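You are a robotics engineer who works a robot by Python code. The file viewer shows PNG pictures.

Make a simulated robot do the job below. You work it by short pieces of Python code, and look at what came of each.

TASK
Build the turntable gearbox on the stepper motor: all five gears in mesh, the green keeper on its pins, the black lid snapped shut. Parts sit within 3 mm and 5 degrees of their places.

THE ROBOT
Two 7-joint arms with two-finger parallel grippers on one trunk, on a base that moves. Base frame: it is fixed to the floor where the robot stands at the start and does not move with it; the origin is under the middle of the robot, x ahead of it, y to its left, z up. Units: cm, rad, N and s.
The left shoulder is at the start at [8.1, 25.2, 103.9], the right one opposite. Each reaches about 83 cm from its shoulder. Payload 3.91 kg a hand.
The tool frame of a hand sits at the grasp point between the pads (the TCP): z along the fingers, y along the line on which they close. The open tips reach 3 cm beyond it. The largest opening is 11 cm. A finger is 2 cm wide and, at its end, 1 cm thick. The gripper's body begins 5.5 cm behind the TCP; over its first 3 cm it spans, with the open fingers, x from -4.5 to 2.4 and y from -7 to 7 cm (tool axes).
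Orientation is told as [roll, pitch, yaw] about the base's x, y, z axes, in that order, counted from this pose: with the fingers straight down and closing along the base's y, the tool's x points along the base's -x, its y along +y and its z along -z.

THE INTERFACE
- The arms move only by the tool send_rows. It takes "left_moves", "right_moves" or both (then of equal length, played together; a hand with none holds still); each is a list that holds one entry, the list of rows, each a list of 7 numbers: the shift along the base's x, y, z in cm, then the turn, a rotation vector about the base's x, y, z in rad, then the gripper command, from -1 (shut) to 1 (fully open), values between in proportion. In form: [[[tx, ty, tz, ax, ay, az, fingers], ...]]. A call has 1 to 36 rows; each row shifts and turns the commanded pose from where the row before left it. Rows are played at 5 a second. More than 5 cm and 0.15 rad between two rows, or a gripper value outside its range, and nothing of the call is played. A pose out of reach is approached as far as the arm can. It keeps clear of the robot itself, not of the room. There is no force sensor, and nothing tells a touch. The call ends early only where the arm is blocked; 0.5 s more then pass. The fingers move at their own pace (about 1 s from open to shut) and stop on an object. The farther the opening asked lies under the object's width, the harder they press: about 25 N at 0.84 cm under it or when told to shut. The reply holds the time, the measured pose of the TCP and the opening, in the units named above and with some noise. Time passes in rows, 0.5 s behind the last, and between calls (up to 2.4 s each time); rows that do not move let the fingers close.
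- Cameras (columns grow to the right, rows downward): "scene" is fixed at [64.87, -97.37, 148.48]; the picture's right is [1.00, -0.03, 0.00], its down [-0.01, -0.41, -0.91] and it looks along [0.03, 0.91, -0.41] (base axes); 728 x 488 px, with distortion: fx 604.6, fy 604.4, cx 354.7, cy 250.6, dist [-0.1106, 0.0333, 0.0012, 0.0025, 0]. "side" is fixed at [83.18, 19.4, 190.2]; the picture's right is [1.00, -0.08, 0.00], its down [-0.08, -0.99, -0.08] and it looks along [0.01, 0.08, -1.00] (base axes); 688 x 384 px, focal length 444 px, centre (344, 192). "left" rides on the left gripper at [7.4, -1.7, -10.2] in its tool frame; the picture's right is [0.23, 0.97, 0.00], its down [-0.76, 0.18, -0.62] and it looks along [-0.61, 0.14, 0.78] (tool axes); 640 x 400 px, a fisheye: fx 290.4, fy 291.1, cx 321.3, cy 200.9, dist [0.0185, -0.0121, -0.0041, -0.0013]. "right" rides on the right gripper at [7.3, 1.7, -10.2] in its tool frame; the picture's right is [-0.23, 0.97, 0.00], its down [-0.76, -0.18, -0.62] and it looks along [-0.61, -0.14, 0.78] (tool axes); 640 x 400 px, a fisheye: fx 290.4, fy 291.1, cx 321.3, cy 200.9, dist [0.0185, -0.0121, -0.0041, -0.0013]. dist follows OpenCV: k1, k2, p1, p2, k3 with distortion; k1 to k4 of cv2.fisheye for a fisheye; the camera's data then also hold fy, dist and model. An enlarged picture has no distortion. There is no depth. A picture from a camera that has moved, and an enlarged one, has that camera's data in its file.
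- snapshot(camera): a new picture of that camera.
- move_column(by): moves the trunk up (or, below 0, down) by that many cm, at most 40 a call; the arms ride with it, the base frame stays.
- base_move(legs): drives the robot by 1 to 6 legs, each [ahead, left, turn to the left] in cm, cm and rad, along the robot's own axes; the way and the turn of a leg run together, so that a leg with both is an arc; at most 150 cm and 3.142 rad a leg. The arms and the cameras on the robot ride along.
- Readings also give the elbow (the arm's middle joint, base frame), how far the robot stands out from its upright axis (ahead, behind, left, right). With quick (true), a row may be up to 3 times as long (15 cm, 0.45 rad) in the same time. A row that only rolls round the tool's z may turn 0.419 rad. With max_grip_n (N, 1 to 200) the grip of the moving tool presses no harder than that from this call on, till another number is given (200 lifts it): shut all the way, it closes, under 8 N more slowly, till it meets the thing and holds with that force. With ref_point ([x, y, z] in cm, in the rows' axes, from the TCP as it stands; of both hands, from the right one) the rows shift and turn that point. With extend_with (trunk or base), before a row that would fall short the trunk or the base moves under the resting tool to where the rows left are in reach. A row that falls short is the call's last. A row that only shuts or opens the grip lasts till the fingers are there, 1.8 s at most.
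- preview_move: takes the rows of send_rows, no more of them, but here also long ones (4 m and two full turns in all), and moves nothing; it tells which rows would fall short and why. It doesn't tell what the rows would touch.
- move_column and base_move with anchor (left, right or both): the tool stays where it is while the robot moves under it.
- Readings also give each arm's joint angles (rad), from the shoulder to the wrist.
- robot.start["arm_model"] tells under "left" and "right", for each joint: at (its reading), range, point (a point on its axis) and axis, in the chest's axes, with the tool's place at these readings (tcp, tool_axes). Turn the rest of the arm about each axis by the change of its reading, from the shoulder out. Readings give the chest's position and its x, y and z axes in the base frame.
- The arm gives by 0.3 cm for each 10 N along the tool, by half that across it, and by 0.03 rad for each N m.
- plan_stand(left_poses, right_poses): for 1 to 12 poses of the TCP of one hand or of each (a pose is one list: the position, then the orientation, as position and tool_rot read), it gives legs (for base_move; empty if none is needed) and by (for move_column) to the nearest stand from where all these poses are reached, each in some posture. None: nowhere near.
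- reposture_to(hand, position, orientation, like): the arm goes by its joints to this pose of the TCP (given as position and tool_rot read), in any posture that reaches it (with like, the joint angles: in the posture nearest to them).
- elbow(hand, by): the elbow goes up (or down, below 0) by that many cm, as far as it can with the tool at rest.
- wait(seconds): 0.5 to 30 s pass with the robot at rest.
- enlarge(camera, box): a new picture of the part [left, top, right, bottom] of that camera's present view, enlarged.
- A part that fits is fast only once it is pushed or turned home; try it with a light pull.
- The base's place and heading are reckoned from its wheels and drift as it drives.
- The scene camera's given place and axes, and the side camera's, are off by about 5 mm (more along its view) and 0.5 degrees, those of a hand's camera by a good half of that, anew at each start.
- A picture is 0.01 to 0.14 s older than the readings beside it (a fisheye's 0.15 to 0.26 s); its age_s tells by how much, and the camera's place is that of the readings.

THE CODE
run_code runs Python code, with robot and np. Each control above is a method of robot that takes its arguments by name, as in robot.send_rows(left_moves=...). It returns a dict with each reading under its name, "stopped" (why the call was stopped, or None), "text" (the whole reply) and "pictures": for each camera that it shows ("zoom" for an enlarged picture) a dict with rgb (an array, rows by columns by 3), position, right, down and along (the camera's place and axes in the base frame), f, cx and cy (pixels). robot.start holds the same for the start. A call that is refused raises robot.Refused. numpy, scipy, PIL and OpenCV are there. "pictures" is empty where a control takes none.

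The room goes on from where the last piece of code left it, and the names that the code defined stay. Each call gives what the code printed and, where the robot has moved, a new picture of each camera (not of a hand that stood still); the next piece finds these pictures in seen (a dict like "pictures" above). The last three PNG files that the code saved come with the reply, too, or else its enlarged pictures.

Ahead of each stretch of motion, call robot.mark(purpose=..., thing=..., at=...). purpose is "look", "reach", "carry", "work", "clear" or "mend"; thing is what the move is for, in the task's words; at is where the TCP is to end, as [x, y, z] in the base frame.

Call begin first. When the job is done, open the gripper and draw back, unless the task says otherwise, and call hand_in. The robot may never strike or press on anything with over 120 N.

Request:
begin()

```text
The code runs in /workdir/runs/start0.
time_s: 0.0
left_position: [48.84, 25.32, 114.33]
left_tool_rot: [-0.001, 0.0, 0.002]
left_finger_gap: 10.98
left_joint angles: [2.756, 0.733, -1.529, 1.536, -1.108, 2.011, -2.222]
left_elbow: [29.7, 45.45, 119.16]
right_position: [43.22, 0.0, 112.54]
right_tool_rot: [-0.001, 0.0, 0.0]
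right_finger_gap: 11.02
right_joint angles: [2.545, 0.14, -1.19, 1.48, 1.951, -2.011, 1.501]
right_elbow: [38.52, -27.16, 117.45]
trunk travel left (down, up): [-30.0, 21.4]
robot x, y, heading: [-0.27, -0.27, 0.005]
stands out: [54.0, 31.6, 52.2, 34.1]
chest position: [6.47, 0.02, 105.03]
chest axes: [[0.8328, 0.0, -0.5536], [0.0, 1.0, 0.0], [0.5536, 0.0, 0.8328]]
at 0 s; pictures: scene, right, left, side
```

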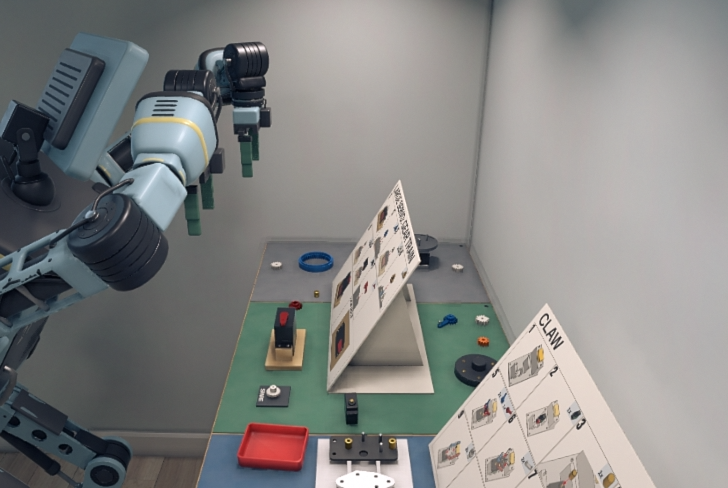

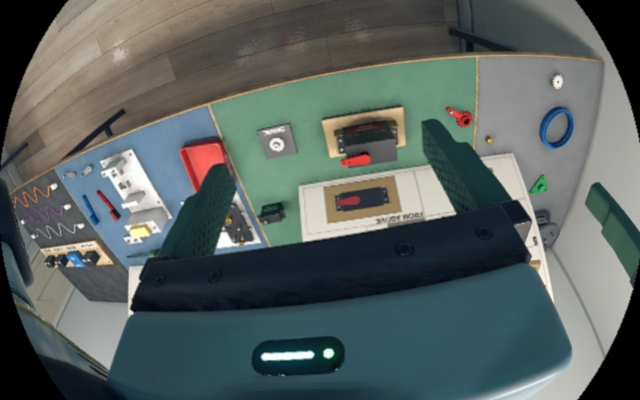

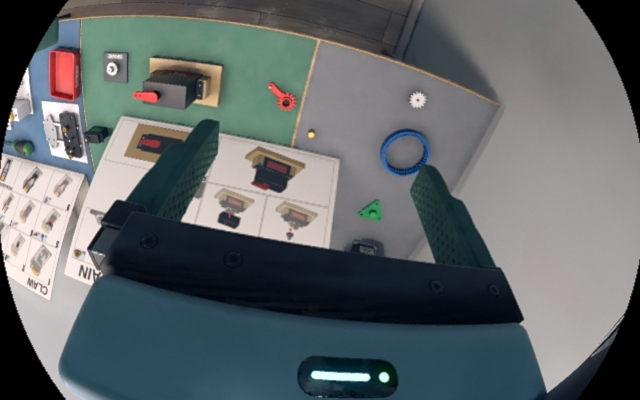

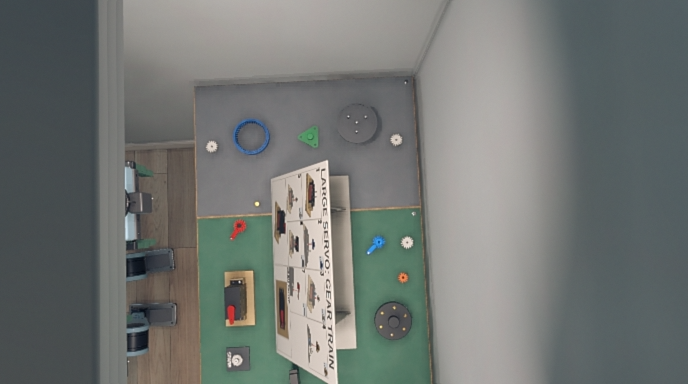

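```python
print(robot.start.keys())
print(robot.start['text'])
r=robot.enlarge(camera="side", box=[185,70,425,225])
print(r['text'])
r=robot.enlarge(camera="scene", box=[240,210,500,330])
r=robot.enlarge(camera="left", box=[280,30,520,280])
```

```text
dict_keys(['stopped', 'text', 'time_s', 'left_position', 'left_tool_rot', 'left_finger_gap', 'left_joint angles', 'left_elbow', 'right_position', 'right_tool_rot', 'right_finger_gap', 'right_joint angles', 'right_elbow', 'trunk travel left (down, up)', 'robot x, y, heading', 'stands out', 'chest position', 'chest axes', 'pictures', 'arm_model'])
time_s: 0.0
left_position: [48.84, 25.32, 114.33]
left_tool_rot: [-0.001, 0.0, 0.002]
left_finger_gap: 10.98
left_joint angles: [2.756, 0.733, -1.529, 1.536, -1.108, 2.011, -2.222]
left_elbow: [29.7, 45.45, 119.16]
right_position: [43.22, 0.0, 112.54]
right_tool_rot: [-0.001, 0.0, 0.0]
right_finger_gap: 11.02
right_joint angles: [2.545, 0.14, -1.19, 1.48, 1.951, -2.011, 1.501]
right_elbow: [38.52, -27.16, 117.45]
trunk travel left (down, up): [-30.0, 21.4]
robot x, y, heading: [-0.27, -0.27, 0.005]
stands out: [54.0, 31.6, 52.2, 34.1]
chest position: [6.47, 0.02, 105.03]
chest axes: [[0.8328, 0.0, -0.5536], [0.0, 1.0, 0.0], [0.5536, 0.0, 0.8328]]
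2.48 times; it has an f, cx and cy of its own
at 0 s; pictures: 002_zoom.png, 003_zoom.png, 004_zoom.png
```

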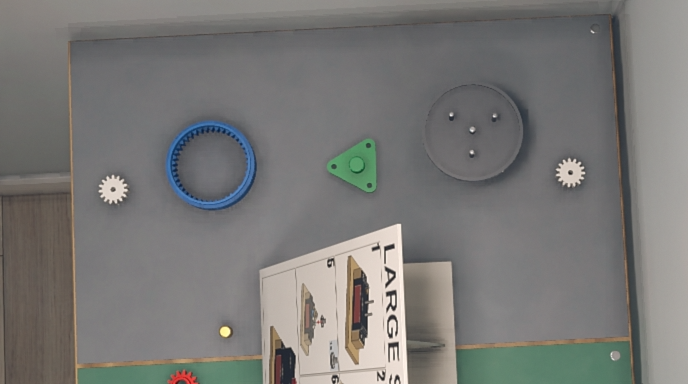

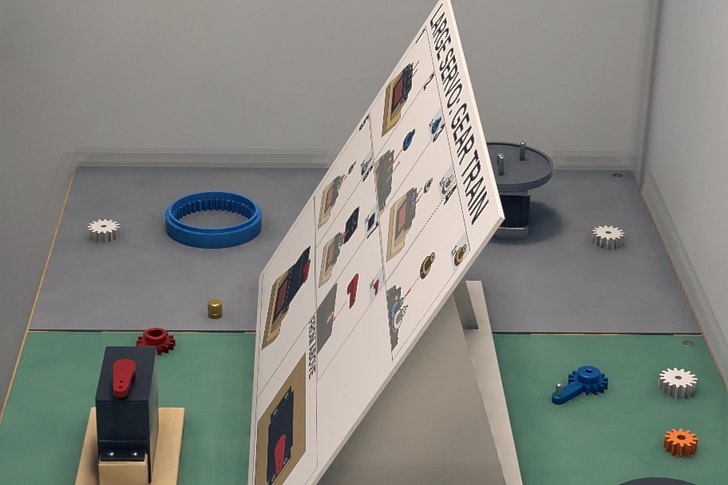

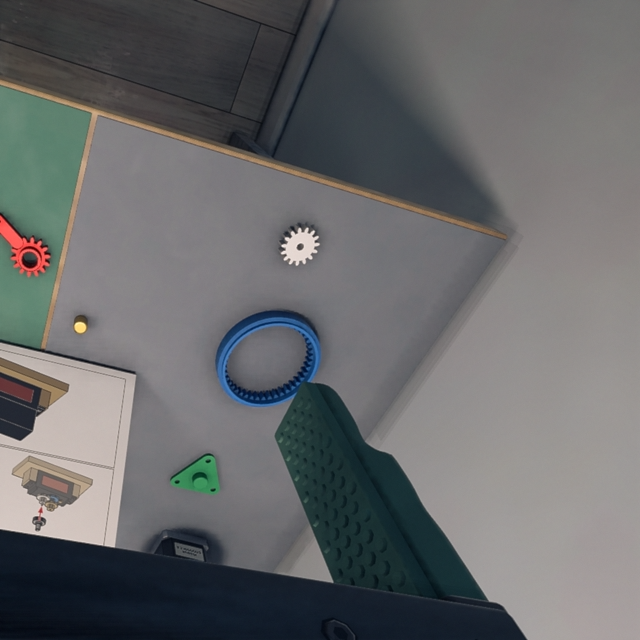

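```python
r=robot.enlarge(camera="side", box=[340,220,440,350])
r=robot.enlarge(camera="side", box=[320,90,420,160])
r=robot.enlarge(camera="scene", box=[420,290,540,400])
```

```text
at 0 s; pictures: 005_zoom.png, 006_zoom.png, 007_zoom.png
```

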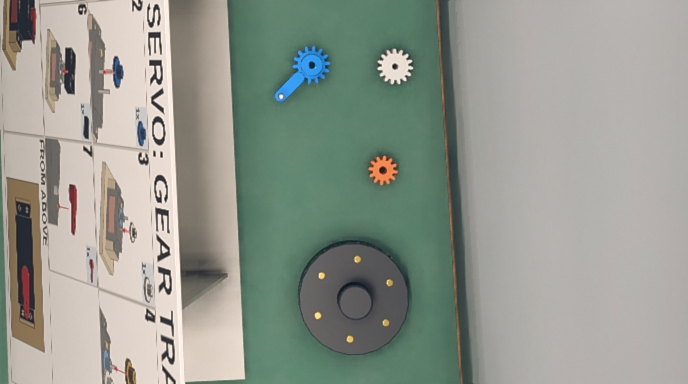

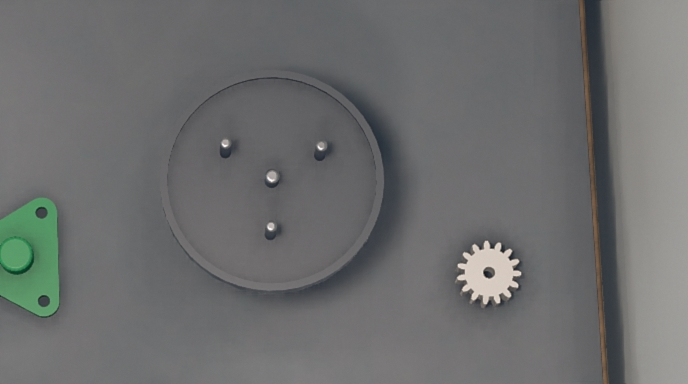

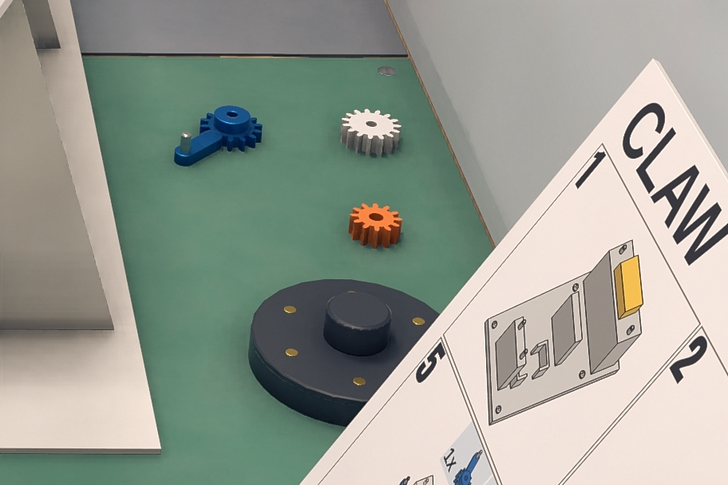

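```python
r=robot.enlarge(camera="scene", box=[380,215,480,285])
r=robot.enlarge(camera="side", box=[190,190,360,384])
r=robot.enlarge(camera="right", box=[0,80,320,330])
```

```text
at 0 s; pictures: 008_zoom.png, 009_zoom.png, 010_zoom.png
```

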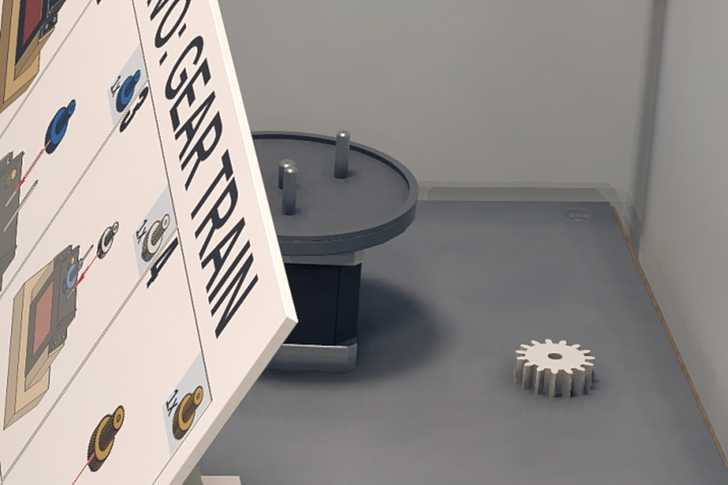

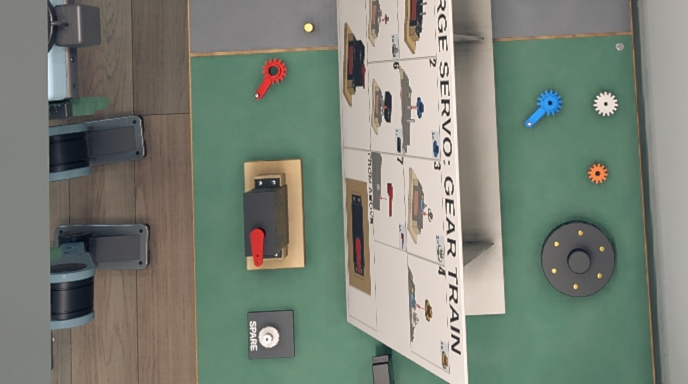

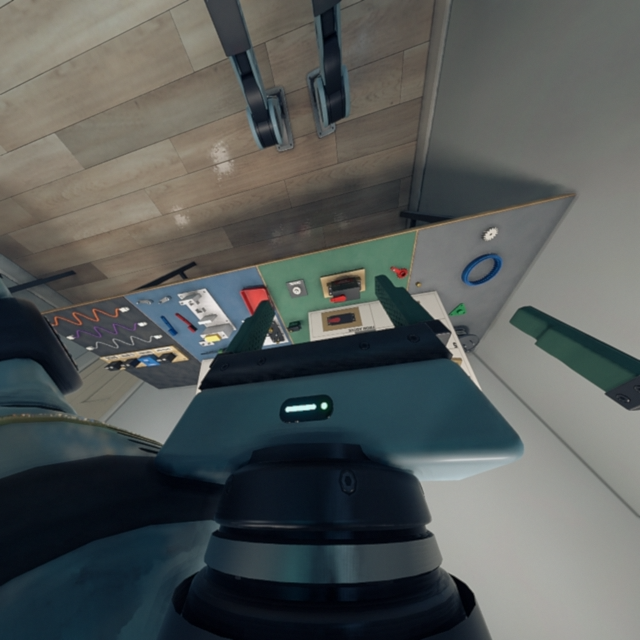

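```python
import cv2, json
from PIL import Image
for k,p in robot.start['pictures'].items():
    print(k,{a:(b if a!='rgb' else b.shape) for a,b in p.items()})
print(robot.start['arm_model'])
print([m for m in dir(robot) if not m.startswith('_')])
```

```text
scene {'position': array([ 64.87, -97.37, 148.48]), 'right': array([ 0.9994, -0.0349,  0.    ]), 'down': array([-0.0143, -0.4085, -0.9126]), 'along': array([ 0.0318,  0.9121, -0.4088]), 'f': 604.6, 'cx': 354.7, 'cy': 250.6, 'fy': 604.4, 'dist': array([-0.1106,  0.0333,  0.0012,  0.0025,  0.    ]), 'model': 'radial', 'age_s': 0.059, 'rgb': (488, 728, 3)}
right {'position': array([ 35.83,   1.62, 122.84]), 'right': array([ 0.2266,  0.9739, -0.0013]), 'down': array([ 0.7618, -0.1764,  0.6234]), 'along': array([ 0.607 , -0.1422, -0.7819]), 'f': 290.4, 'cx': 321.3, 'cy': 200.9, 'fy': 291.1, 'dist': array([ 0.0185, -0.0121, -0.0041, -0.0013]), 'model': 'fisheye', 'age_s': 0.188, 'rgb': (400, 640, 3)}
left {'position': array([ 41.19,  23.63, 124.37]), 'right': array([-0.2301,  0.9732, -0.    ]), 'down': array([0.7609, 0.1798, 0.6235]), 'along': array([ 0.6068,  0.1434, -0.7818]), 'f': 290.4, 'cx': 321.3, 'cy': 200.9, 'fy': 291.1, 'dist': array([ 0.0185, -0.0121, -0.0041, -0.0013]), 'model': 'fisheye', 'age_s': 0.191, 'rgb': (400, 640, 3)}
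side {'position': array([ 83.18,  19.4 , 190.2 ]), 'right': array([ 0.997 , -0.0772,  0.    ]), 'down': array([-0.0769, -0.9935, -0.0834]), 'along': array([ 0.0064,  0.0832, -0.9965]), 'f': 443.9, 'cx': 344.0, 'cy': 192.0, 'age_s': 0.096, 'rgb': (384, 688, 3)}
{'left': {'at': [2.75518, 0.73304, -1.52856, 1.53572, -1.10846, 2.00992, -2.2225], 'range': [[-1.15192, 2.96706], [-0.40143, 2.56563], [-2.56563, 2.56563], [0.03491, 2.51327], [-2.86234, 2.86234], [-2.00713, 2.00713], [-3.00197, 3.00197]], 'point': [[2.0, 18.2, 0.0], [2.0, 25.2, 0.0], [4.8, 31.88, 6.87], [11.96, 45.24, 24.81], [14.97, 40.26, 33.29], [19.62, 25.25, 47.05], [22.66, 25.25, 42.47]], 'axis': [[0.0, -1.0, 0.0], [-0.9262, 0.0, 0.377], [-0.2801, -0.6691, -0.6884], [0.9361, -0.0314, -0.3504], [-0.2226, 0.7186, -0.6588], [0.6614, 0.6078, 0.4395], [-0.5537, 0.0003, 0.8327]], 'slides': [False, False, False, False, False, False, False], 'tcp': [30.14, 25.24, 31.23], 'tool_axes': [[-0.8327, -0.0015, -0.5537], [-0.0011, 1.0, -0.0011], [0.5537, -0.0003, -0.8327]]}, 'right': {'at': [2.54417, 0.13963, -1.19014, 1.47969, 1.95128, -2.0101, 1.50116], 'range': [[-1.15192, 2.96706], [-0.40143, 2.56563], [-2.56563, 2.56563], [0.03491, 2.51327], [-2.86234, 2.86234], [-2.00713, 2.00713], [-3.00197, 3.00197]], 'point': [[2.0, -18.2, 0.0], [2.0, -25.2, 0.0], [7.56, -26.59, 8.17], [19.83, -27.07, 28.2], [19.76, -18.86, 34.38], [15.94, 0.0, 42.5], [18.99, 0.0, 37.92]], 'axis': [[0.0, -1.0, 0.0], [0.8268, 0.0, -0.5625], [0.557, -0.1391, 0.8188], [-0.7967, -0.3679, 0.4795], [-0.1829, 0.9029, 0.3889], [0.8307, -0.0696, 0.5523], [0.5536, -0.0001, -0.8328]], 'slides': [False, False, False, False, False, False, False], 'tcp': [26.46, 0.0, 26.68], 'tool_axes': [[-0.8328, 0.0, -0.5536], [0.0, 1.0, -0.0001], [0.5536, -0.0001, -0.8328]]}}
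['Refused', 'start']
at 0 s; pictures: none, as the robot has not moved
```

```python
from scipy.spatial.transform import Rotation as Rot
from scipy.optimize import least_squares
np.set_printoptions(precision=3,suppress=True,linewidth=150)
def ray(p,u,v):
    f=p['f'];fy=p.get('fy',f)
    K=np.array([[f,0,p['cx']],[0,fy,p['cy']],[0,0,1.]])
    m=p.get('model')
    pt=np.array([[[u,v]]],float)
    if m=='fisheye': x,y=cv2.fisheye.undistortPoints(pt,K,np.array(p['dist'],float))[0,0]
    elif m=='radial': x,y=cv2.undistortPointsIter(pt,K,np.array(p['dist'],float),None,None,(3,50,1e-9))[0,0]
    else: x,y=(u-p['cx'])/f,(v-p['cy'])/fy
    d=x*np.array(p['right'])+y*np.array(p['down'])+np.array(p['along'])
    return np.array(p['position'],float),d/np.linalg.norm(d)
def proj(p,X):
    X=np.atleast_2d(np.array(X,float))-np.array(p['position'])
    c=np.stack([X@np.array(p['right']),X@np.array(p['down']),X@np.array(p['along'])],1)
    f=p['f'];fy=p.get('fy',f);m=p.get('model')
    K=np.array([[f,0,p['cx']],[0,fy,p['cy']],[0,0,1.]])
    if m=='fisheye':
        r=np.hypot(c[:,0],c[:,1]);th=np.arctan2(r,c[:,2]);k=p['dist']
        td=th*(1+k[0]*th**2+k[1]*th**4+k[2]*th**6+k[3]*th**8)
        s=td/np.maximum(r,1e-9)
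        return np.stack([c[:,0]*s*f+p['cx'],c[:,1]*s*fy+p['cy']],1)
    if m=='radial':
        return cv2.projectPoints(c,np.zeros(3),np.zeros(3),K,np.array(p['dist'],float))[0][:,0]
    return np.stack([c[:,0]/c[:,2]*f+p['cx'],c[:,1]/c[:,2]*fy+p['cy']],1)
def onz(p,u,v,z):
    o,d=ray(p,u,v);return o+d*(z-o[2])/d[2]
def tri(*obs):
    A=np.zeros((3,3));b=np.zeros(3);R=[]
    for p,u,v in obs:
        o,d=ray(p,u,v);M=np.eye(3)-np.outer(d,d);A+=M;b+=M@o;R.append((M,o))
    X=np.linalg.solve(A,b)
    return X,np.array([np.linalg.norm(M@(X-o)) for M,o in R])
def zoom(cam,box):
    r=robot.enlarge(camera=cam,box=[float(b) for b in box]);return r['pictures']['zoom']
def save(img,name): Image.fromarray(np.clip(img,0,255).astype(np.uint8)).save(name)
S=robot.start['pictures']
z1=zoom('side',[185,70,425,225]); z2=zoom('scene',[240,210,500,330]); z3=zoom('left',[280,30,520,280])
print({a:b for a,b in z1.items() if a!='rgb'})
print('gear A',tri((z1,113,189),(z2,103,227),(z3,300,246)))
print('gear B',tri((z1,570,172),(z2,608,233)))
print('ring',tri((z1,211,164),(z2,213,209),(z3,269,364)))
print('brass',tri((z1,225,332),(z2,215,302),(z3,80,326)))
print('keeper knob',tri((z1,357,164),(z3,200,485)))
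print('corner near',tri((z1,70,42),(z2,76,167),(z3,507,237)))
print('corner far',tri((z1,611,15),(z2,634,168)))
print('stand top',tri((z1,400,225),(z2,447,-3)))
print('stand top l',tri((S['side'],328,160),(S['scene'],400,180)))
print('stand bottom l',tri((z1,260,270),(z2,260,276),(z3,135,373)))
print('stand bottom r',tri((S['side'],275,351),(S['scene'],328,389)))
print('lid',tri((S['side'],393,321),(S['scene'],478,362)))
print('sun',tri((S['side'],403,277),(S['scene'],483,340)))
print('gear C',tri((S['side'],407,242),(S['scene'],482,319)))
```

```text
{'position': array([ 83.18,  19.4 , 190.2 ]), 'right': array([ 0.997, -0.077,  0.   ]), 'down': array([-0.077, -0.994, -0.083]), 'along': array([ 0.006,  0.083, -0.997]), 'f': 1099.7, 'cx': 440.6, 'cy': 302.2, 'age_s': 0.096}
gear A (array([51.042, 41.876, 82.088]), array([1.222, 1.317, 0.484]))
gear B (array([96.884, 40.615, 81.75 ]), array([0.901, 0.901]))
ring (array([60.919, 43.555, 82.803]), array([1.35 , 1.245, 0.607]))
brass (array([61.339, 26.987, 82.157]), array([1.152, 1.051, 0.299]))
keeper knob (array([76.588, 42.996, 80.67 ]), array([0.168, 0.168]))
corner near (array([47.085, 57.54 , 81.091]), array([1.321, 1.478, 0.644]))
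corner far (array([102.538,  56.465,  81.309]), array([0.861, 0.861]))
stand top (array([ 80.328,  32.594, 106.948]), array([0.756, 0.756]))
stand top l (array([ 80.394,  32.681, 107.392]), array([0.786, 0.786]))
stand bottom l (array([65.052, 32.854, 81.452]), array([1.173, 1.032, 0.467]))
stand bottom r (array([63.782, -8.281, 81.064]), array([0.664, 0.664]))
lid (array([92.325, -2.982, 82.675]), array([0.779, 0.779]))
sun (array([95.734,  6.94 , 81.192]), array([0.826, 0.826]))
gear C (array([97.427, 15.268, 81.243]), array([0.843, 0.843]))
at 0 s; pictures: 011_zoom.png, 012_zoom.png, 013_zoom.png
```

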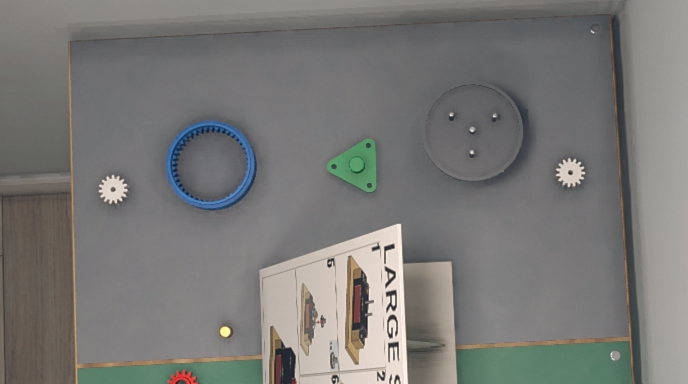

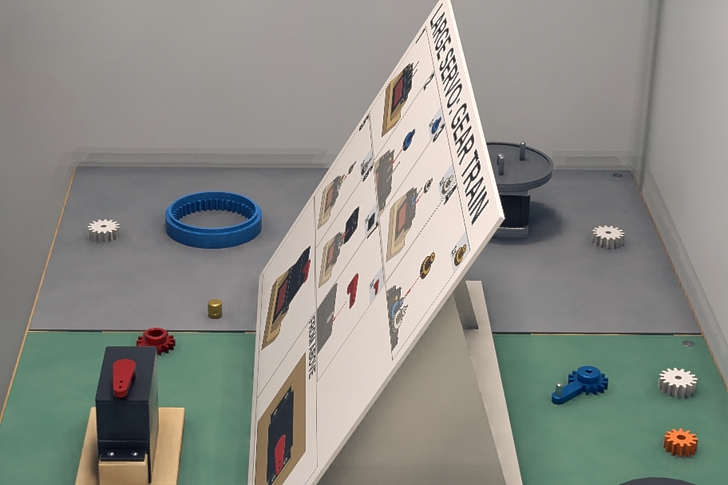

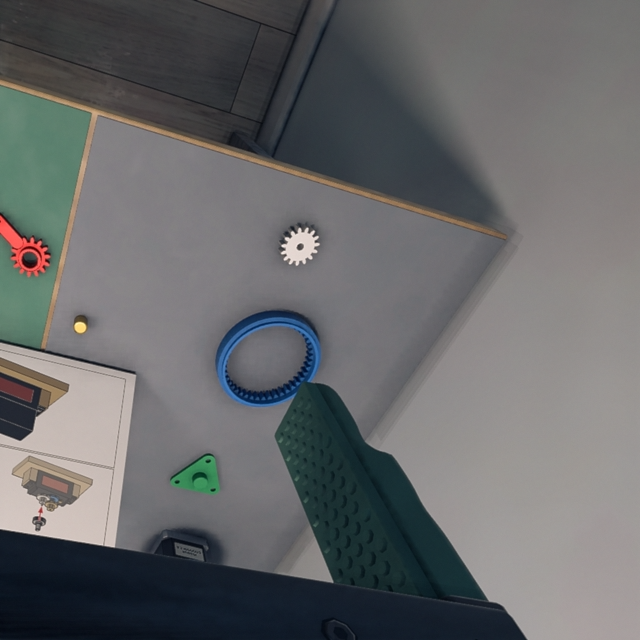

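```python
z=zoom('scene',[0,0,364,488])
z=zoom('side',[110,120,260,384])
for nm,L,Rr in [('motor',[[87,44,92,0,0,0]],None),('A',[[51,42,84,0,0,0]],None),('B',[[97,40.6,84,0,0,0]],None),('sunL',[[96,7,84,0,0,0]],None),('lidL',[[92,-3,85,0,0,0]],None),('lidR',None,[[92,-3,85,0,0,0]]),
   ('allL',[[87,44,92,0,0,0],[97,40.6,84,0,0,0],[96,7,84,0,0,0],[92,-3,85,0,0,0],[61,43,84,0,0,0],[51,42,84,0,0,0],[92,10,115,0,0,0]],None)]:
    kw={}
    if L: kw['left_poses']=L
    if Rr: kw['right_poses']=Rr
    try:
        r=robot.plan_stand(**kw); print(nm,r['text'])
    except Exception as e: print(nm,'ERR',e)
```

```text
motor legs: [[30.0, 7.5, 0.0]]
by: 0.0
A legs: []
by: 0.0
B legs: [[37.5, 15.0, 0.0]]
by: 0.0
sunL legs: [[37.5, -7.5, 0.0]]
by: 0.0
lidL legs: [[37.5, -7.5, 0.0]]
by: 0.0
lidR legs: [[37.5, 0.0, 0.0]]
by: 0.0
allL legs: [[37.5, -7.5, 0.0], [0.0, 0.0, -0.262]]
by: 10.0
at 0 s; pictures: scene, side, 014_zoom.png, 015_zoom.png
```

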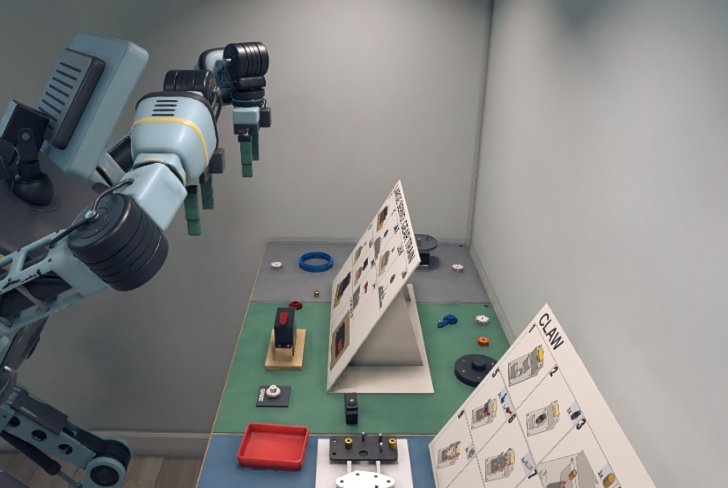

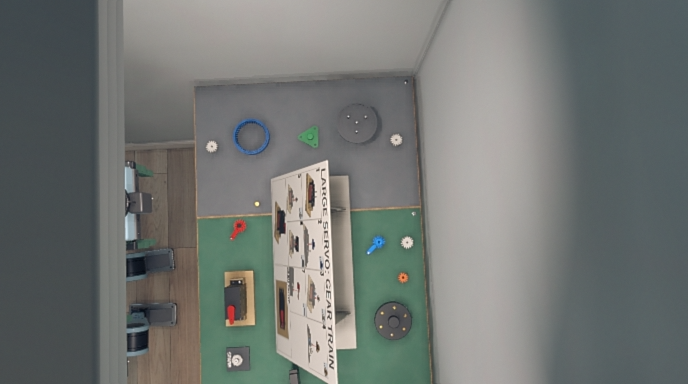

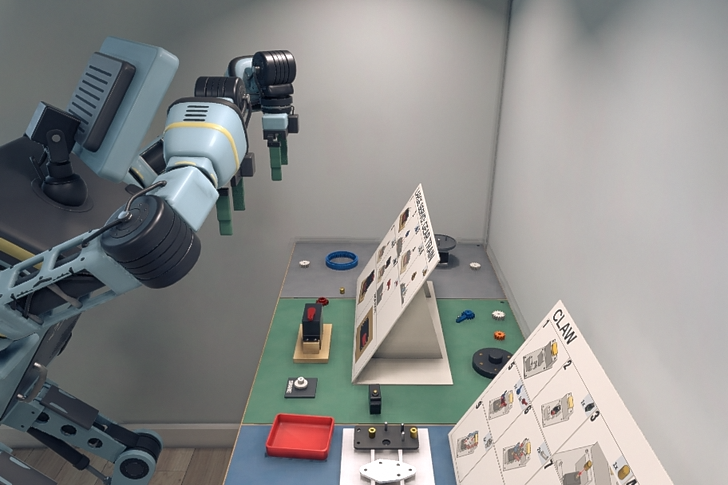

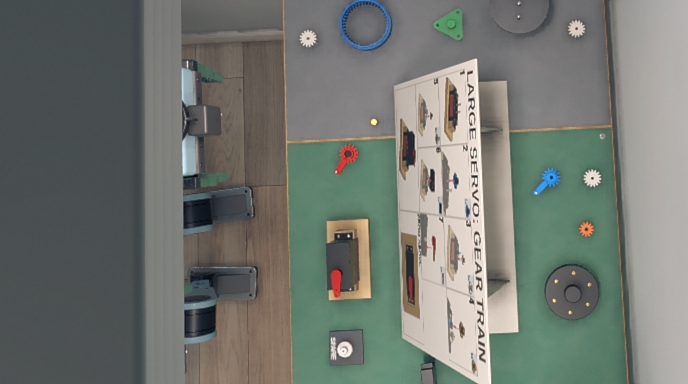

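```python
zr=zoom('right',[40,0,600,300]); print({a:b for a,b in zr.items() if a!='rgb'})
zl=zoom('left',[40,0,600,300]); print({a:b for a,b in zl.items() if a!='rgb'})
zs=zoom('scene',[50,30,290,300])
r=robot.preview_move(left_moves=[[[10,10,-10,0,0,0,1]]]); print(r)
```

```text
{'position': array([ 35.83,   1.62, 122.84]), 'right': array([ 0.227,  0.974, -0.001]), 'down': array([ 0.762, -0.176,  0.623]), 'along': array([ 0.607, -0.142, -0.782]), 'f': 149.2, 'cx': 319.8, 'cy': 319.8, 'age_s': 0.188}
{'position': array([ 41.19,  23.63, 124.37]), 'right': array([-0.23 ,  0.973, -0.   ]), 'down': array([0.761, 0.18 , 0.624]), 'along': array([ 0.607,  0.143, -0.782]), 'f': 149.2, 'cx': 319.8, 'cy': 319.8, 'age_s': 0.191}
{'stopped': None, 'text': 'every row is in reach', 'every row is in reach': '', 'pictures': {}}
at 0 s; pictures: scene, side, 024_zoom.png, 025_zoom.png, 026_zoom.png
```

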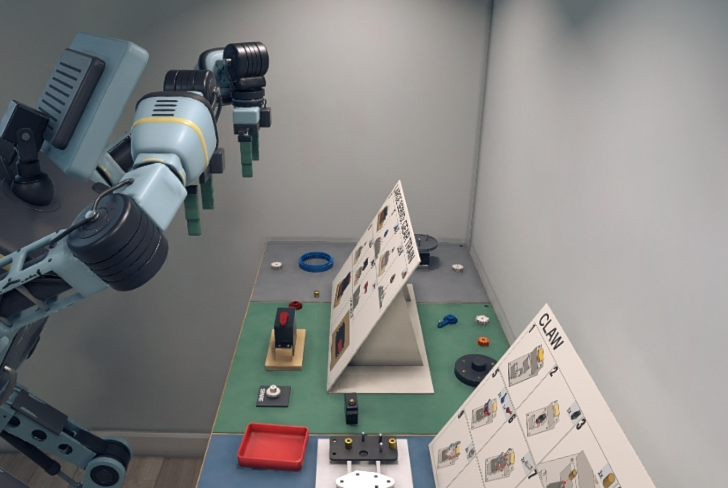

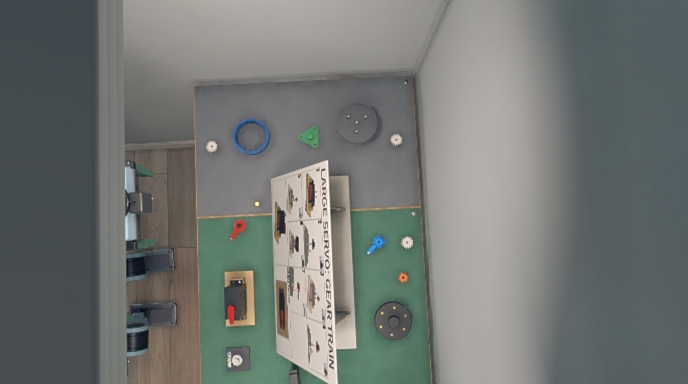

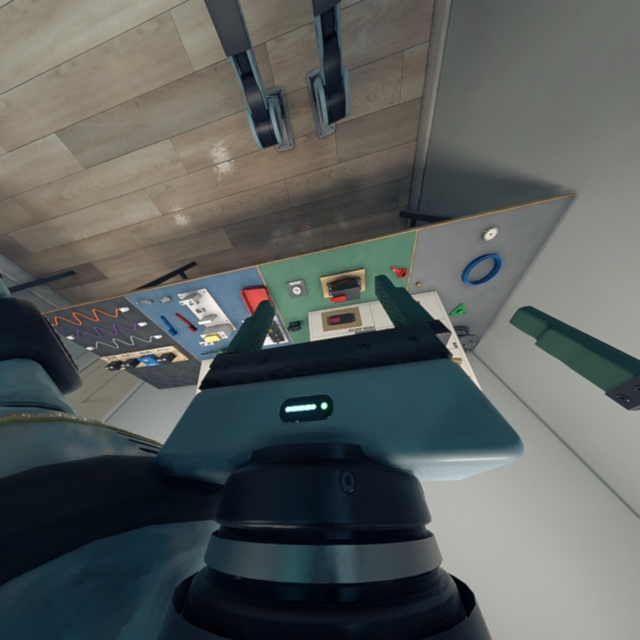

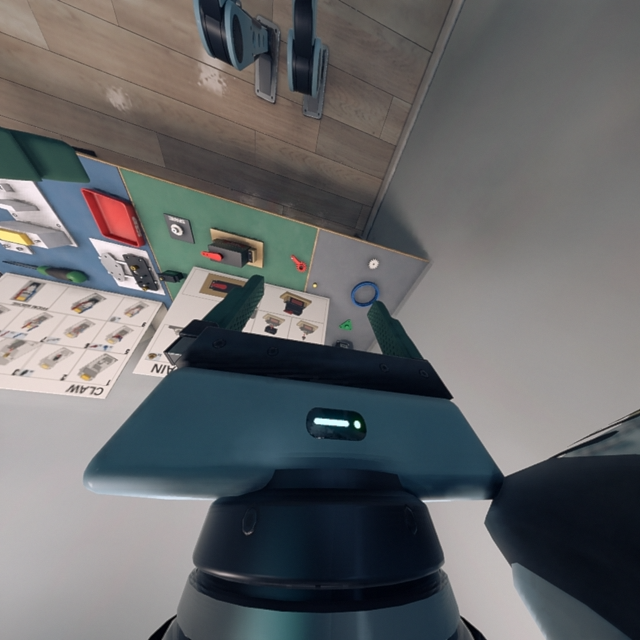

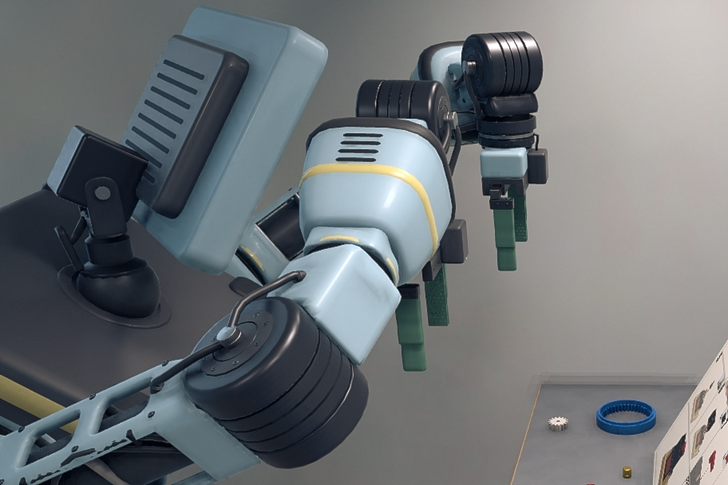

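```python
from PIL import ImageDraw
def zat(cam,X,half,ref=None):
    p=ref or robot.snapshot(camera=cam)['pictures'][cam]
    u,v=proj(p,X)[0]
    H,W=p['rgb'].shape[:2]
    b=[max(0,u-half),max(0,v-half),min(W,u+half),min(H,v+half)]
    return zoom(cam,b)
def crop(p,u,v,h=50,s=2,grid=20):
    im=Image.fromarray(p['rgb'].astype(np.uint8))
    u0,v0=int(round(u-h)),int(round(v-h))
    c=im.crop((u0,v0,u0+2*h,v0+2*h)).resize((2*h*s,2*h*s),Image.BICUBIC)
    d=ImageDraw.Draw(c)
    for a in range((u0//grid+1)*grid,u0+2*h,grid):
        x=(a-u0+.5)*s; d.line([x,0,x,6],fill=(255,255,0)); d.text((x-8,7),str(a),fill=(255,255,0))
        for b in range((v0//grid+1)*grid,v0+2*h,grid):
            y=(b-v0+.5)*s; d.point([x,y],fill=(255,255,0))
    for b in range((v0//grid+1)*grid,v0+2*h,grid):
        y=(b-v0+.5)*s; d.line([0,y,6,y],fill=(255,255,0)); d.text((7,y-5),str(b),fill=(255,255,0))
    return c
def montage(ims,cols,name):
    w=max(i.width for i in ims);h=max(i.height for i in ims)
    M=Image.new('RGB',(w*cols,h*((len(ims)+cols-1)//cols)))
    for k,i in enumerate(ims): M.paste(i,((k%cols)*w,(k//cols)*h))
    M.save(name)
LM={'A':[51,42,82],'brass':[61.3,27,82.2],'spare':[55.5,-8.5,83],'redhub':[57,21,82],'standBL':[65,32.8,81.4],'standTL':[80.4,32.6,107.2]}
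Z={};ims=[]
for n,X in LM.items():
    for cam in ['side','scene','left','right']:
        u,v=proj(S[cam],X)[0]
        H,W=S[cam]['rgb'].shape[:2]
        if not(5<u<W-5 and 5<v<H-5): ims.append(Image.new('RGB',(240,240)));continue
        p=zat(cam,X,45,S[cam]);Z[n,cam]=p
        u,v=proj(p,X)[0]
        ims.append(crop(p,u,v,60,2))
montage(ims[:12],4,'m1.png');montage(ims[12:],4,'m2.png')
print({k:round(p['f']) for k,p in Z.items()})
```

```text
{('A', 'side'): 1894, ('A', 'scene'): 3238, ('A', 'left'): 1580, ('A', 'right'): 350, ('brass', 'side'): 1894, ('brass', 'scene'): 3248, ('brass', 'left'): 1928, ('brass', 'right'): 1229, ('spare', 'side'): 2367, ('spare', 'scene'): 3183, ('spare', 'left'): 782, ('spare', 'right'): 1935, ('redhub', 'side'): 1894, ('redhub', 'scene'): 3238, ('redhub', 'left'): 1749, ('redhub', 'right'): 1371, ('standBL', 'side'): 1894, ('standBL', 'scene'): 3251, ('standBL', 'left'): 1981, ('standBL', 'right'): 1109, ('standTL', 'side'): 1894, ('standTL', 'scene'): 3232, ('standTL', 'left'): 1563, ('standTL', 'right'): 342}
at 0 s; pictures: m1.png, m2.png
```

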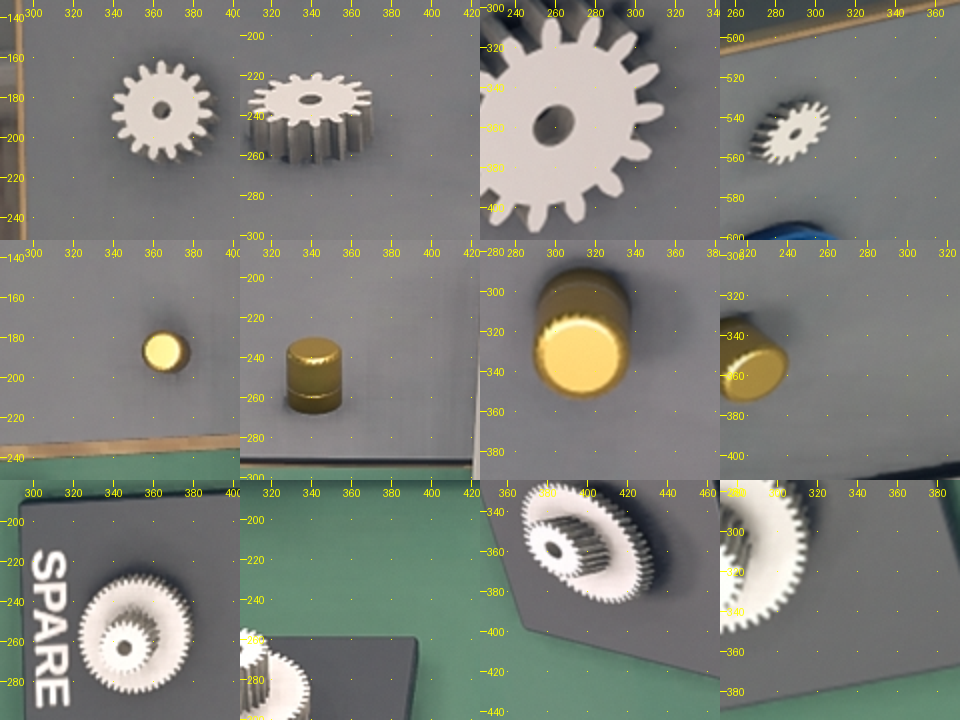

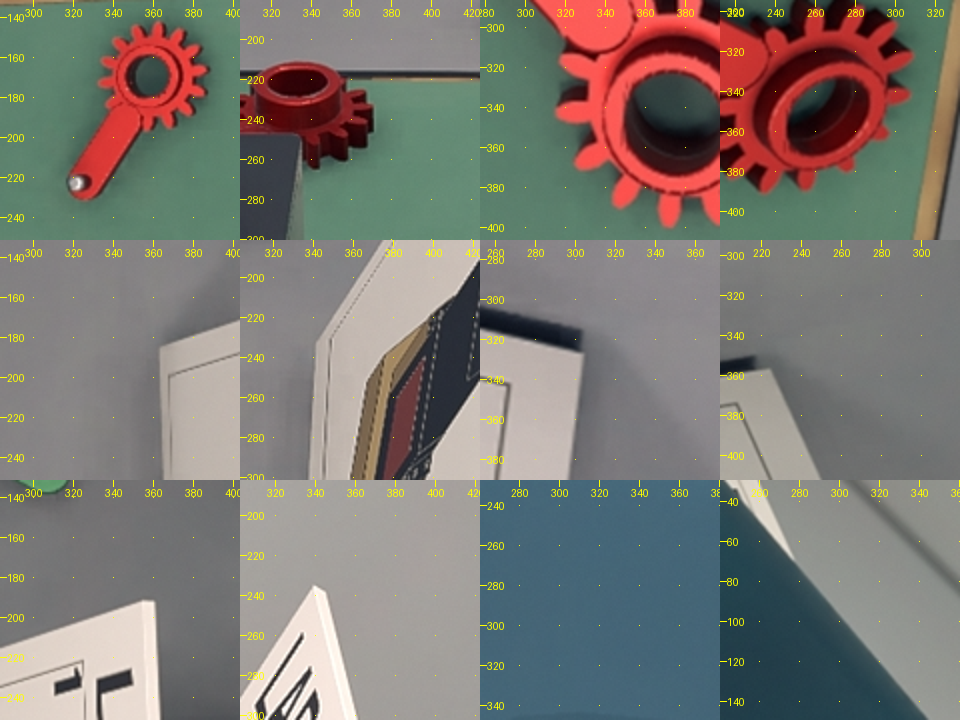

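```python
def meta(p): return {a:b for a,b in p.items() if a!='rgb'}
CAL={c:np.zeros(6) for c in ['side','scene','left','right']}
def corr(p,cam,c=None):
    c=CAL[cam] if c is None else c
    R=np.stack([p['right'],p['down'],p['along']],1).astype(float)
    U,_,Vt=np.linalg.svd(R);R=U@Vt
    q=dict(p);q['position']=np.array(p['position'])+R@c[:3]
    R2=R@Rot.from_rotvec(c[3:]).as_matrix()
    q['right'],q['down'],q['along']=R2.T
    return q
OBS=[]
def add(n,cam,p,u,v,s=1.0): OBS.append((n,cam,meta(p),u,v,s))
for n,d in {'A':dict(side=(364,186.3),scene=(339.5,232),left=(259,359),right=(290,548.5)),
 'brass':dict(side=(364.5,187),scene=(341,237),left=(312.5,332),right=(223,359)),
 'spare':dict(side=(345.5,263),left=(383,359)),
 'redhub':dict(side=(357,170),scene=(334,220.5),left=(376,348),right=(263,348)),
 'standBL':dict(side=(368,199),scene=(348,231),left=(267.5,342),right=(207.5,374)),
 'standTL':dict(side=(354.5,191.5),scene=(339.5,235))}.items():
    for cam,(u,v) in d.items(): add(n,cam,Z[n,cam],u,v)
add('B','side',z1,570,172);add('B','scene',z2,608,233)
add('cn','side',z1,70,42);add('cn','scene',z2,76,167);add('cn','left',z3,507,237)
add('cf','side',z1,611,15);add('cf','scene',z2,634,168)
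add('knob','side',z1,357,164);add('knob','left',z3,200,485,2)
def BA(OBS):
    names=sorted({o[0] for o in OBS});cams=list(CAL)
    X0=[tri(*[(o[2],o[3],o[4]) for o in OBS if o[0]==n])[0] for n in names]
    def res(x):
        r=[]
        C={c:x[6*i:6*i+6] for i,c in enumerate(cams)};P=x[24:].reshape(-1,3)
        for n,cam,p,u,v,s in OBS:
            r+=list((proj(corr(p,cam,C[cam]),P[names.index(n)])[0]-[u,v])/np.hypot(s,p['f']*0.0007))
        for c in cams:
            k=1 if c in('side','scene') else .55
            r+=list(C[c]/(k*np.array([.4,.4,.8,.007,.007,.007])))
        return np.array(r)
    s=least_squares(res,np.r_[np.zeros(24),np.ravel(X0)])
    for i,c in enumerate(cams): CAL[c]=s.x[6*i:6*i+6]
    return dict(zip(names,s.x[24:].reshape(-1,3))),s
P,s=BA(OBS)
print(P);print(CAL);print(s.fun[:-24].reshape(-1,2).T)
for i in range(4):
    r=robot.snapshot(camera='left');print(meta(r['pictures']['left'])['position'],r['pictures']['left']['along'],r['text'])
```

```text
{'A': array([51.461, 41.916, 80.541]), 'B': array([97.68 , 40.247, 80.321]), 'brass': array([61.889, 26.703, 80.817]), 'cf': array([103.441,  56.395,  79.634]), 'cn': array([47.354, 58.013, 79.267]), 'knob': array([76.278, 42.534, 81.05 ]), 'redhub': array([57.215, 21.657, 80.709]), 'spare': array([ 54.911, -10.513,  81.718]), 'standBL': array([65.919, 31.777, 80.714]), 'standTL': array([ 80.646,  32.294, 106.157])}
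{'side': array([ 0.08 ,  0.235, -0.201, -0.003, -0.003, -0.002]), 'scene': array([ 0.246,  0.228,  0.368, -0.009,  0.009, -0.01 ]), 'left': array([-0.025, -0.039, -0.185,  0.   , -0.002,  0.   ]), 'right': array([ 0.105, -0.019, -0.333,  0.002,  0.001,  0.   ])}
[[ 0.542  0.363 -0.005  0.528 -0.26   0.287  0.222 -0.378  0.109 -0.064  0.12  -0.107 -0.376  0.623 -0.418  0.294  0.422 -0.49   0.245 -0.341 -0.171
   0.189 -0.684 -0.202 -0.443  0.339 -0.405  0.017  0.089]
 [ 0.552  0.015 -0.094 -0.369  0.158 -0.462  0.228 -0.277 -0.136 -0.045 -0.329  0.857 -0.416  0.462  0.27  -0.4    0.198 -0.101  0.016 -0.034 -0.018
  -0.002 -0.572  0.191  0.231  0.038  0.011  0.051  0.011]]
[ 41.19  23.63 124.37] [ 0.607  0.143 -0.782] taken
[ 41.19  23.63 124.37] [ 0.607  0.143 -0.782] taken
[ 41.19  23.63 124.37] [ 0.607  0.143 -0.782] taken
[ 41.19  23.63 124.37] [ 0.607  0.143 -0.782] taken
at 0 s; pictures: none, as the robot has not moved
```

```python
def zc(cam,X,w,h=None):
    p=corr(robot.snapshot(camera=cam)['pictures'][cam],cam)
    u,v=proj(p,X)[0];H,W=p['rgb'].shape[:2]
    h=h or w*H/W
    b=[max(0,u-w/2),max(0,v-h/2),min(W,u+w/2),min(H,v+h/2)]
    z=zoom(cam,b); z['cam']=cam
    return z
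def C(z): return corr(z,z['cam'])
def ortho(z,c,half,res=0.01,q=None):
    q=q or C(z)
    n=int(round(2*half/res));a=(np.arange(n)-(n-1)/2)*res
    X,Y=np.meshgrid(c[0]+a,c[1]-a)
    uv=proj(q,np.stack([X.ravel(),Y.ravel(),np.full(X.size,c[2])],1)).reshape(n,n,2).astype(np.float32)
    return cv2.remap(z['rgb'].astype(np.uint8),uv[...,0],uv[...,1],cv2.INTER_CUBIC)
def gridimg(img,c,half,step=1.0):
    im=Image.fromarray(img);d=ImageDraw.Draw(im);n=img.shape[0];k=n/(2*half)
    for x in np.arange(np.ceil((c[0]-half)/step)*step,c[0]+half,step):
        u=(x-c[0])*k+(n-1)/2;d.line([u,0,u,6],fill=(255,255,0));d.text((u-8,7),'%g'%round(x,2),fill=(255,255,0))
        for y in np.arange(np.ceil((c[1]-half)/step)*step,c[1]+half,step):
            v=(c[1]-y)*k+(n-1)/2;d.ellipse([u-1,v-1,u+1,v+1],fill=(255,0,255))
    for y in np.arange(np.ceil((c[1]-half)/step)*step,c[1]+half,step):
        v=(c[1]-y)*k+(n-1)/2;d.line([0,v,6,v],fill=(255,255,0));d.text((7,v-5),'%g'%round(y,2),fill=(255,255,0))
    return im
zM=zc('side',[87.5,43.5,85.5],100);zR=zc('side',[61.3,43.5,81],100);zK=zc('side',[76,42.5,80],100)
zS=zc('side',[96.5,10,80.4],110);zL=zc('side',[92.8,-3.5,81],110)
print([z['f'] for z in (zM,zR,zK,zS,zL)])
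ims=[gridimg(ortho(z,c,6,0.025),c,6) for z,c in [(zM,[87.5,43.5,85.5]),(zR,[61.3,43.5,81]),(zK,[76,42.5,79.8]),(zL,[92.8,-3.5,81])]]
montage(ims,2,'m1.png')
ims=[gridimg(ortho(z,c,2.4,0.01),c,2.4) for z,c in [(zS,[96.4,6.5,80.4]),(zS,[98,14.8,80.4])]]
montage(ims,2,'m2.png')
zl=zc('left',[61.3,43.5,81],80,80);save(zl['rgb'],'m3.png')
```

```text
[3053.8, 3049.1, 3053.8, 2776.0, 2776.0]
at 0 s; pictures: m1.png, m2.png, m3.png
```

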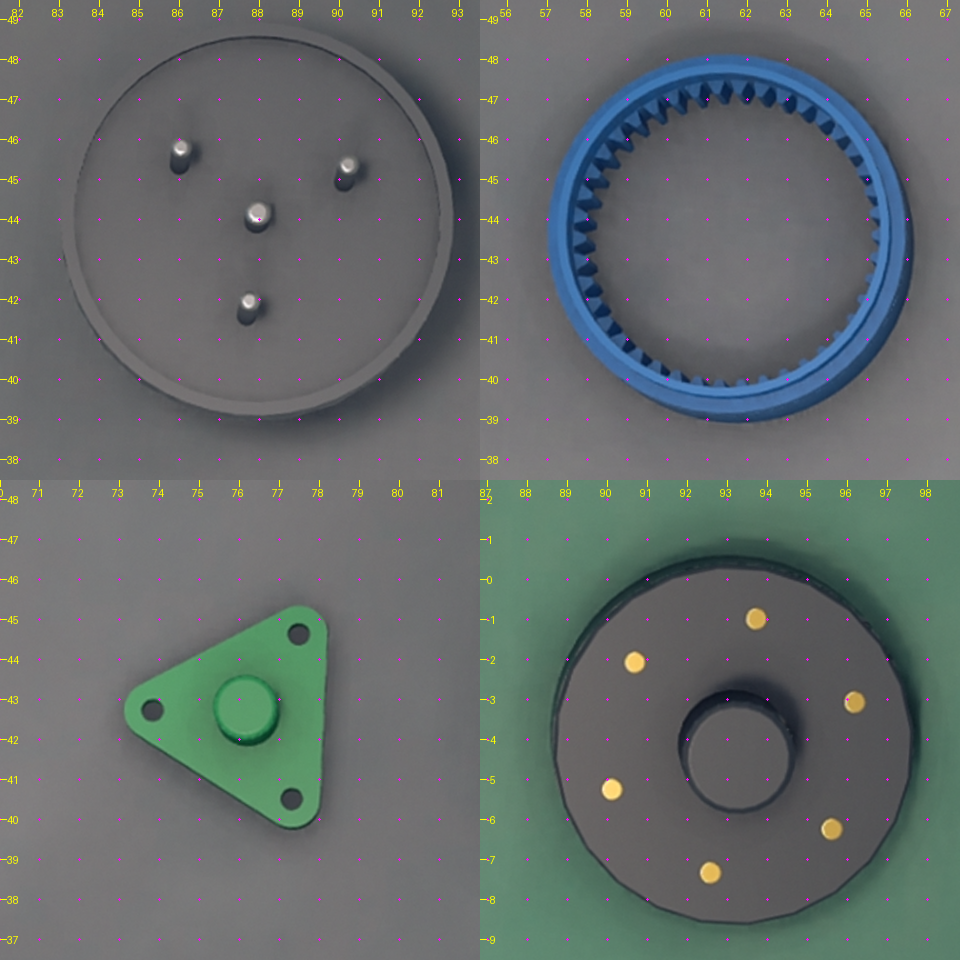

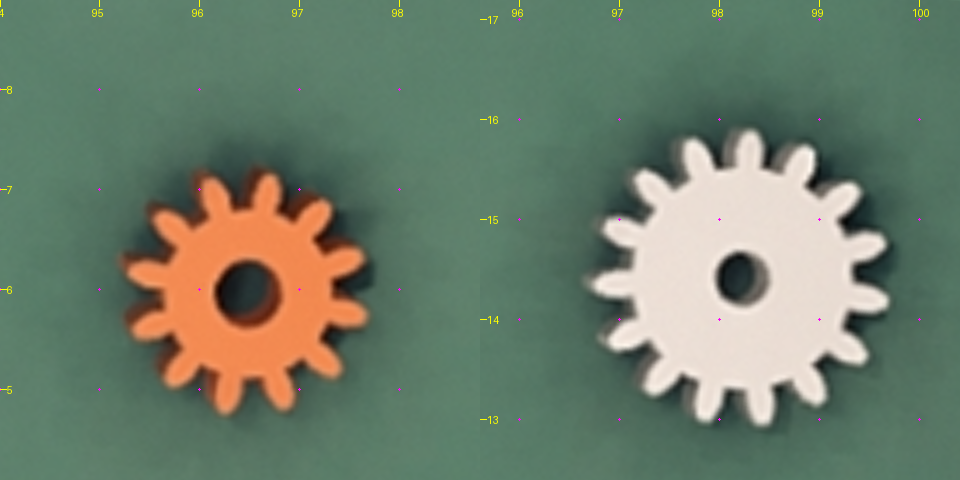

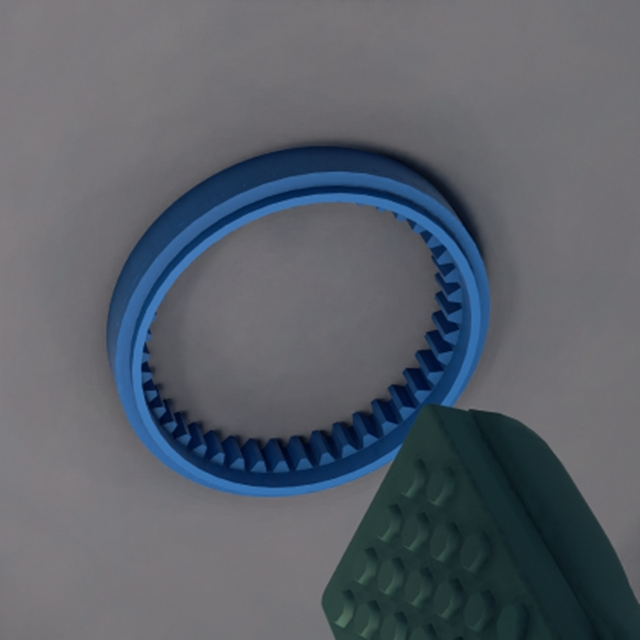

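```python
AM=robot.start['arm_model']
def fk(hand,q,chest_p,chest_R):
    m=AM[hand];R=np.eye(3);t=np.zeros(3);pts=[];axs=[]
    for i in range(7):
        p=np.array(m['point'][i]);a=np.array(m['axis'][i]);a=a/np.linalg.norm(a)
        pts.append(R@p+t);axs.append(R@a)
        Ri=Rot.from_rotvec(a*(q[i]-m['at'][i])).as_matrix()
        t=R@(p-Ri@p)+t;R=R@Ri
    tcp=R@np.array(m['tcp'])+t;TR=R@np.array(m['tool_axes']).T
    return (chest_R@tcp+chest_p),chest_R@TR,np.array(pts)@chest_R.T+chest_p,np.array(axs)@chest_R.T
def chest(r): return np.array(r['chest position']),np.array(r['chest axes']).T
st=robot.start
for h in ('left','right'):
    o=fk(h,st[h+'_joint angles'],*chest(st));print(o[0],st[h+'_position']);print(o[1]);print(o[2])
z=zoom('scene',[0,200,200,488]);z['cam']='scene'
im=Image.fromarray(z['rgb'].astype(np.uint8));d=ImageDraw.Draw(im)
for x in range(-10,50,10):
    for zz in range(40,130,10):
        u,v=proj(C(z),[x,0,zz])[0];d.ellipse([u-2,v-2,u+2,v+2],fill=(255,255,0));d.text((u+2,v),'%d,%d'%(x,zz),fill=(255,255,0))
im.save('m1.png')
zs['cam']='scene'
im=Image.fromarray(zs['rgb'].astype(np.uint8));d=ImageDraw.Draw(im)
for h in ('left','right'):
    o=fk(h,st[h+'_joint angles'],*chest(st));pts=np.vstack([o[2],o[0]])
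    uv=proj(C(zs),pts);d.line([tuple(a) for a in uv],fill=(255,0,0))
    for P_,(u,v) in zip(pts,uv):
        rr=5*zs['f']/((P_-zs['position'])@zs['along']);d.ellipse([u-rr,v-rr,u+rr,v+rr],outline=(255,255,0))
im.save('m2.png')
```

```text
[ 48.831  25.271 114.371] [48.84, 25.32, 114.33]
[[-1.    -0.002 -0.   ]
 [-0.002  1.     0.001]
 [ 0.     0.001 -1.   ]]
[[  8.136  18.22  103.923]
 [  8.136  25.22  103.923]
 [ 14.267  31.9   108.099]
 [ 30.154  45.259 119.088]
 [ 37.352  40.276 124.486]
 [ 48.836  25.261 133.37 ]
 [ 48.83   25.267 127.873]]
[ 43.273  -0.009 112.635] [43.22, 0.0, 112.54]
[[-1.    -0.     0.001]
 [-0.     1.    -0.001]
 [-0.001 -0.001 -1.   ]]
[[  8.136 -18.18  103.923]
 [  8.136 -25.18  103.923]
 [ 17.285 -26.574 107.656]
 [ 38.584 -27.062 117.562]
 [ 41.942 -18.853 122.752]
 [ 43.248   0.005 131.633]
 [ 43.259   0.001 126.131]]
at 0 s; pictures: m1.png, m2.png
```

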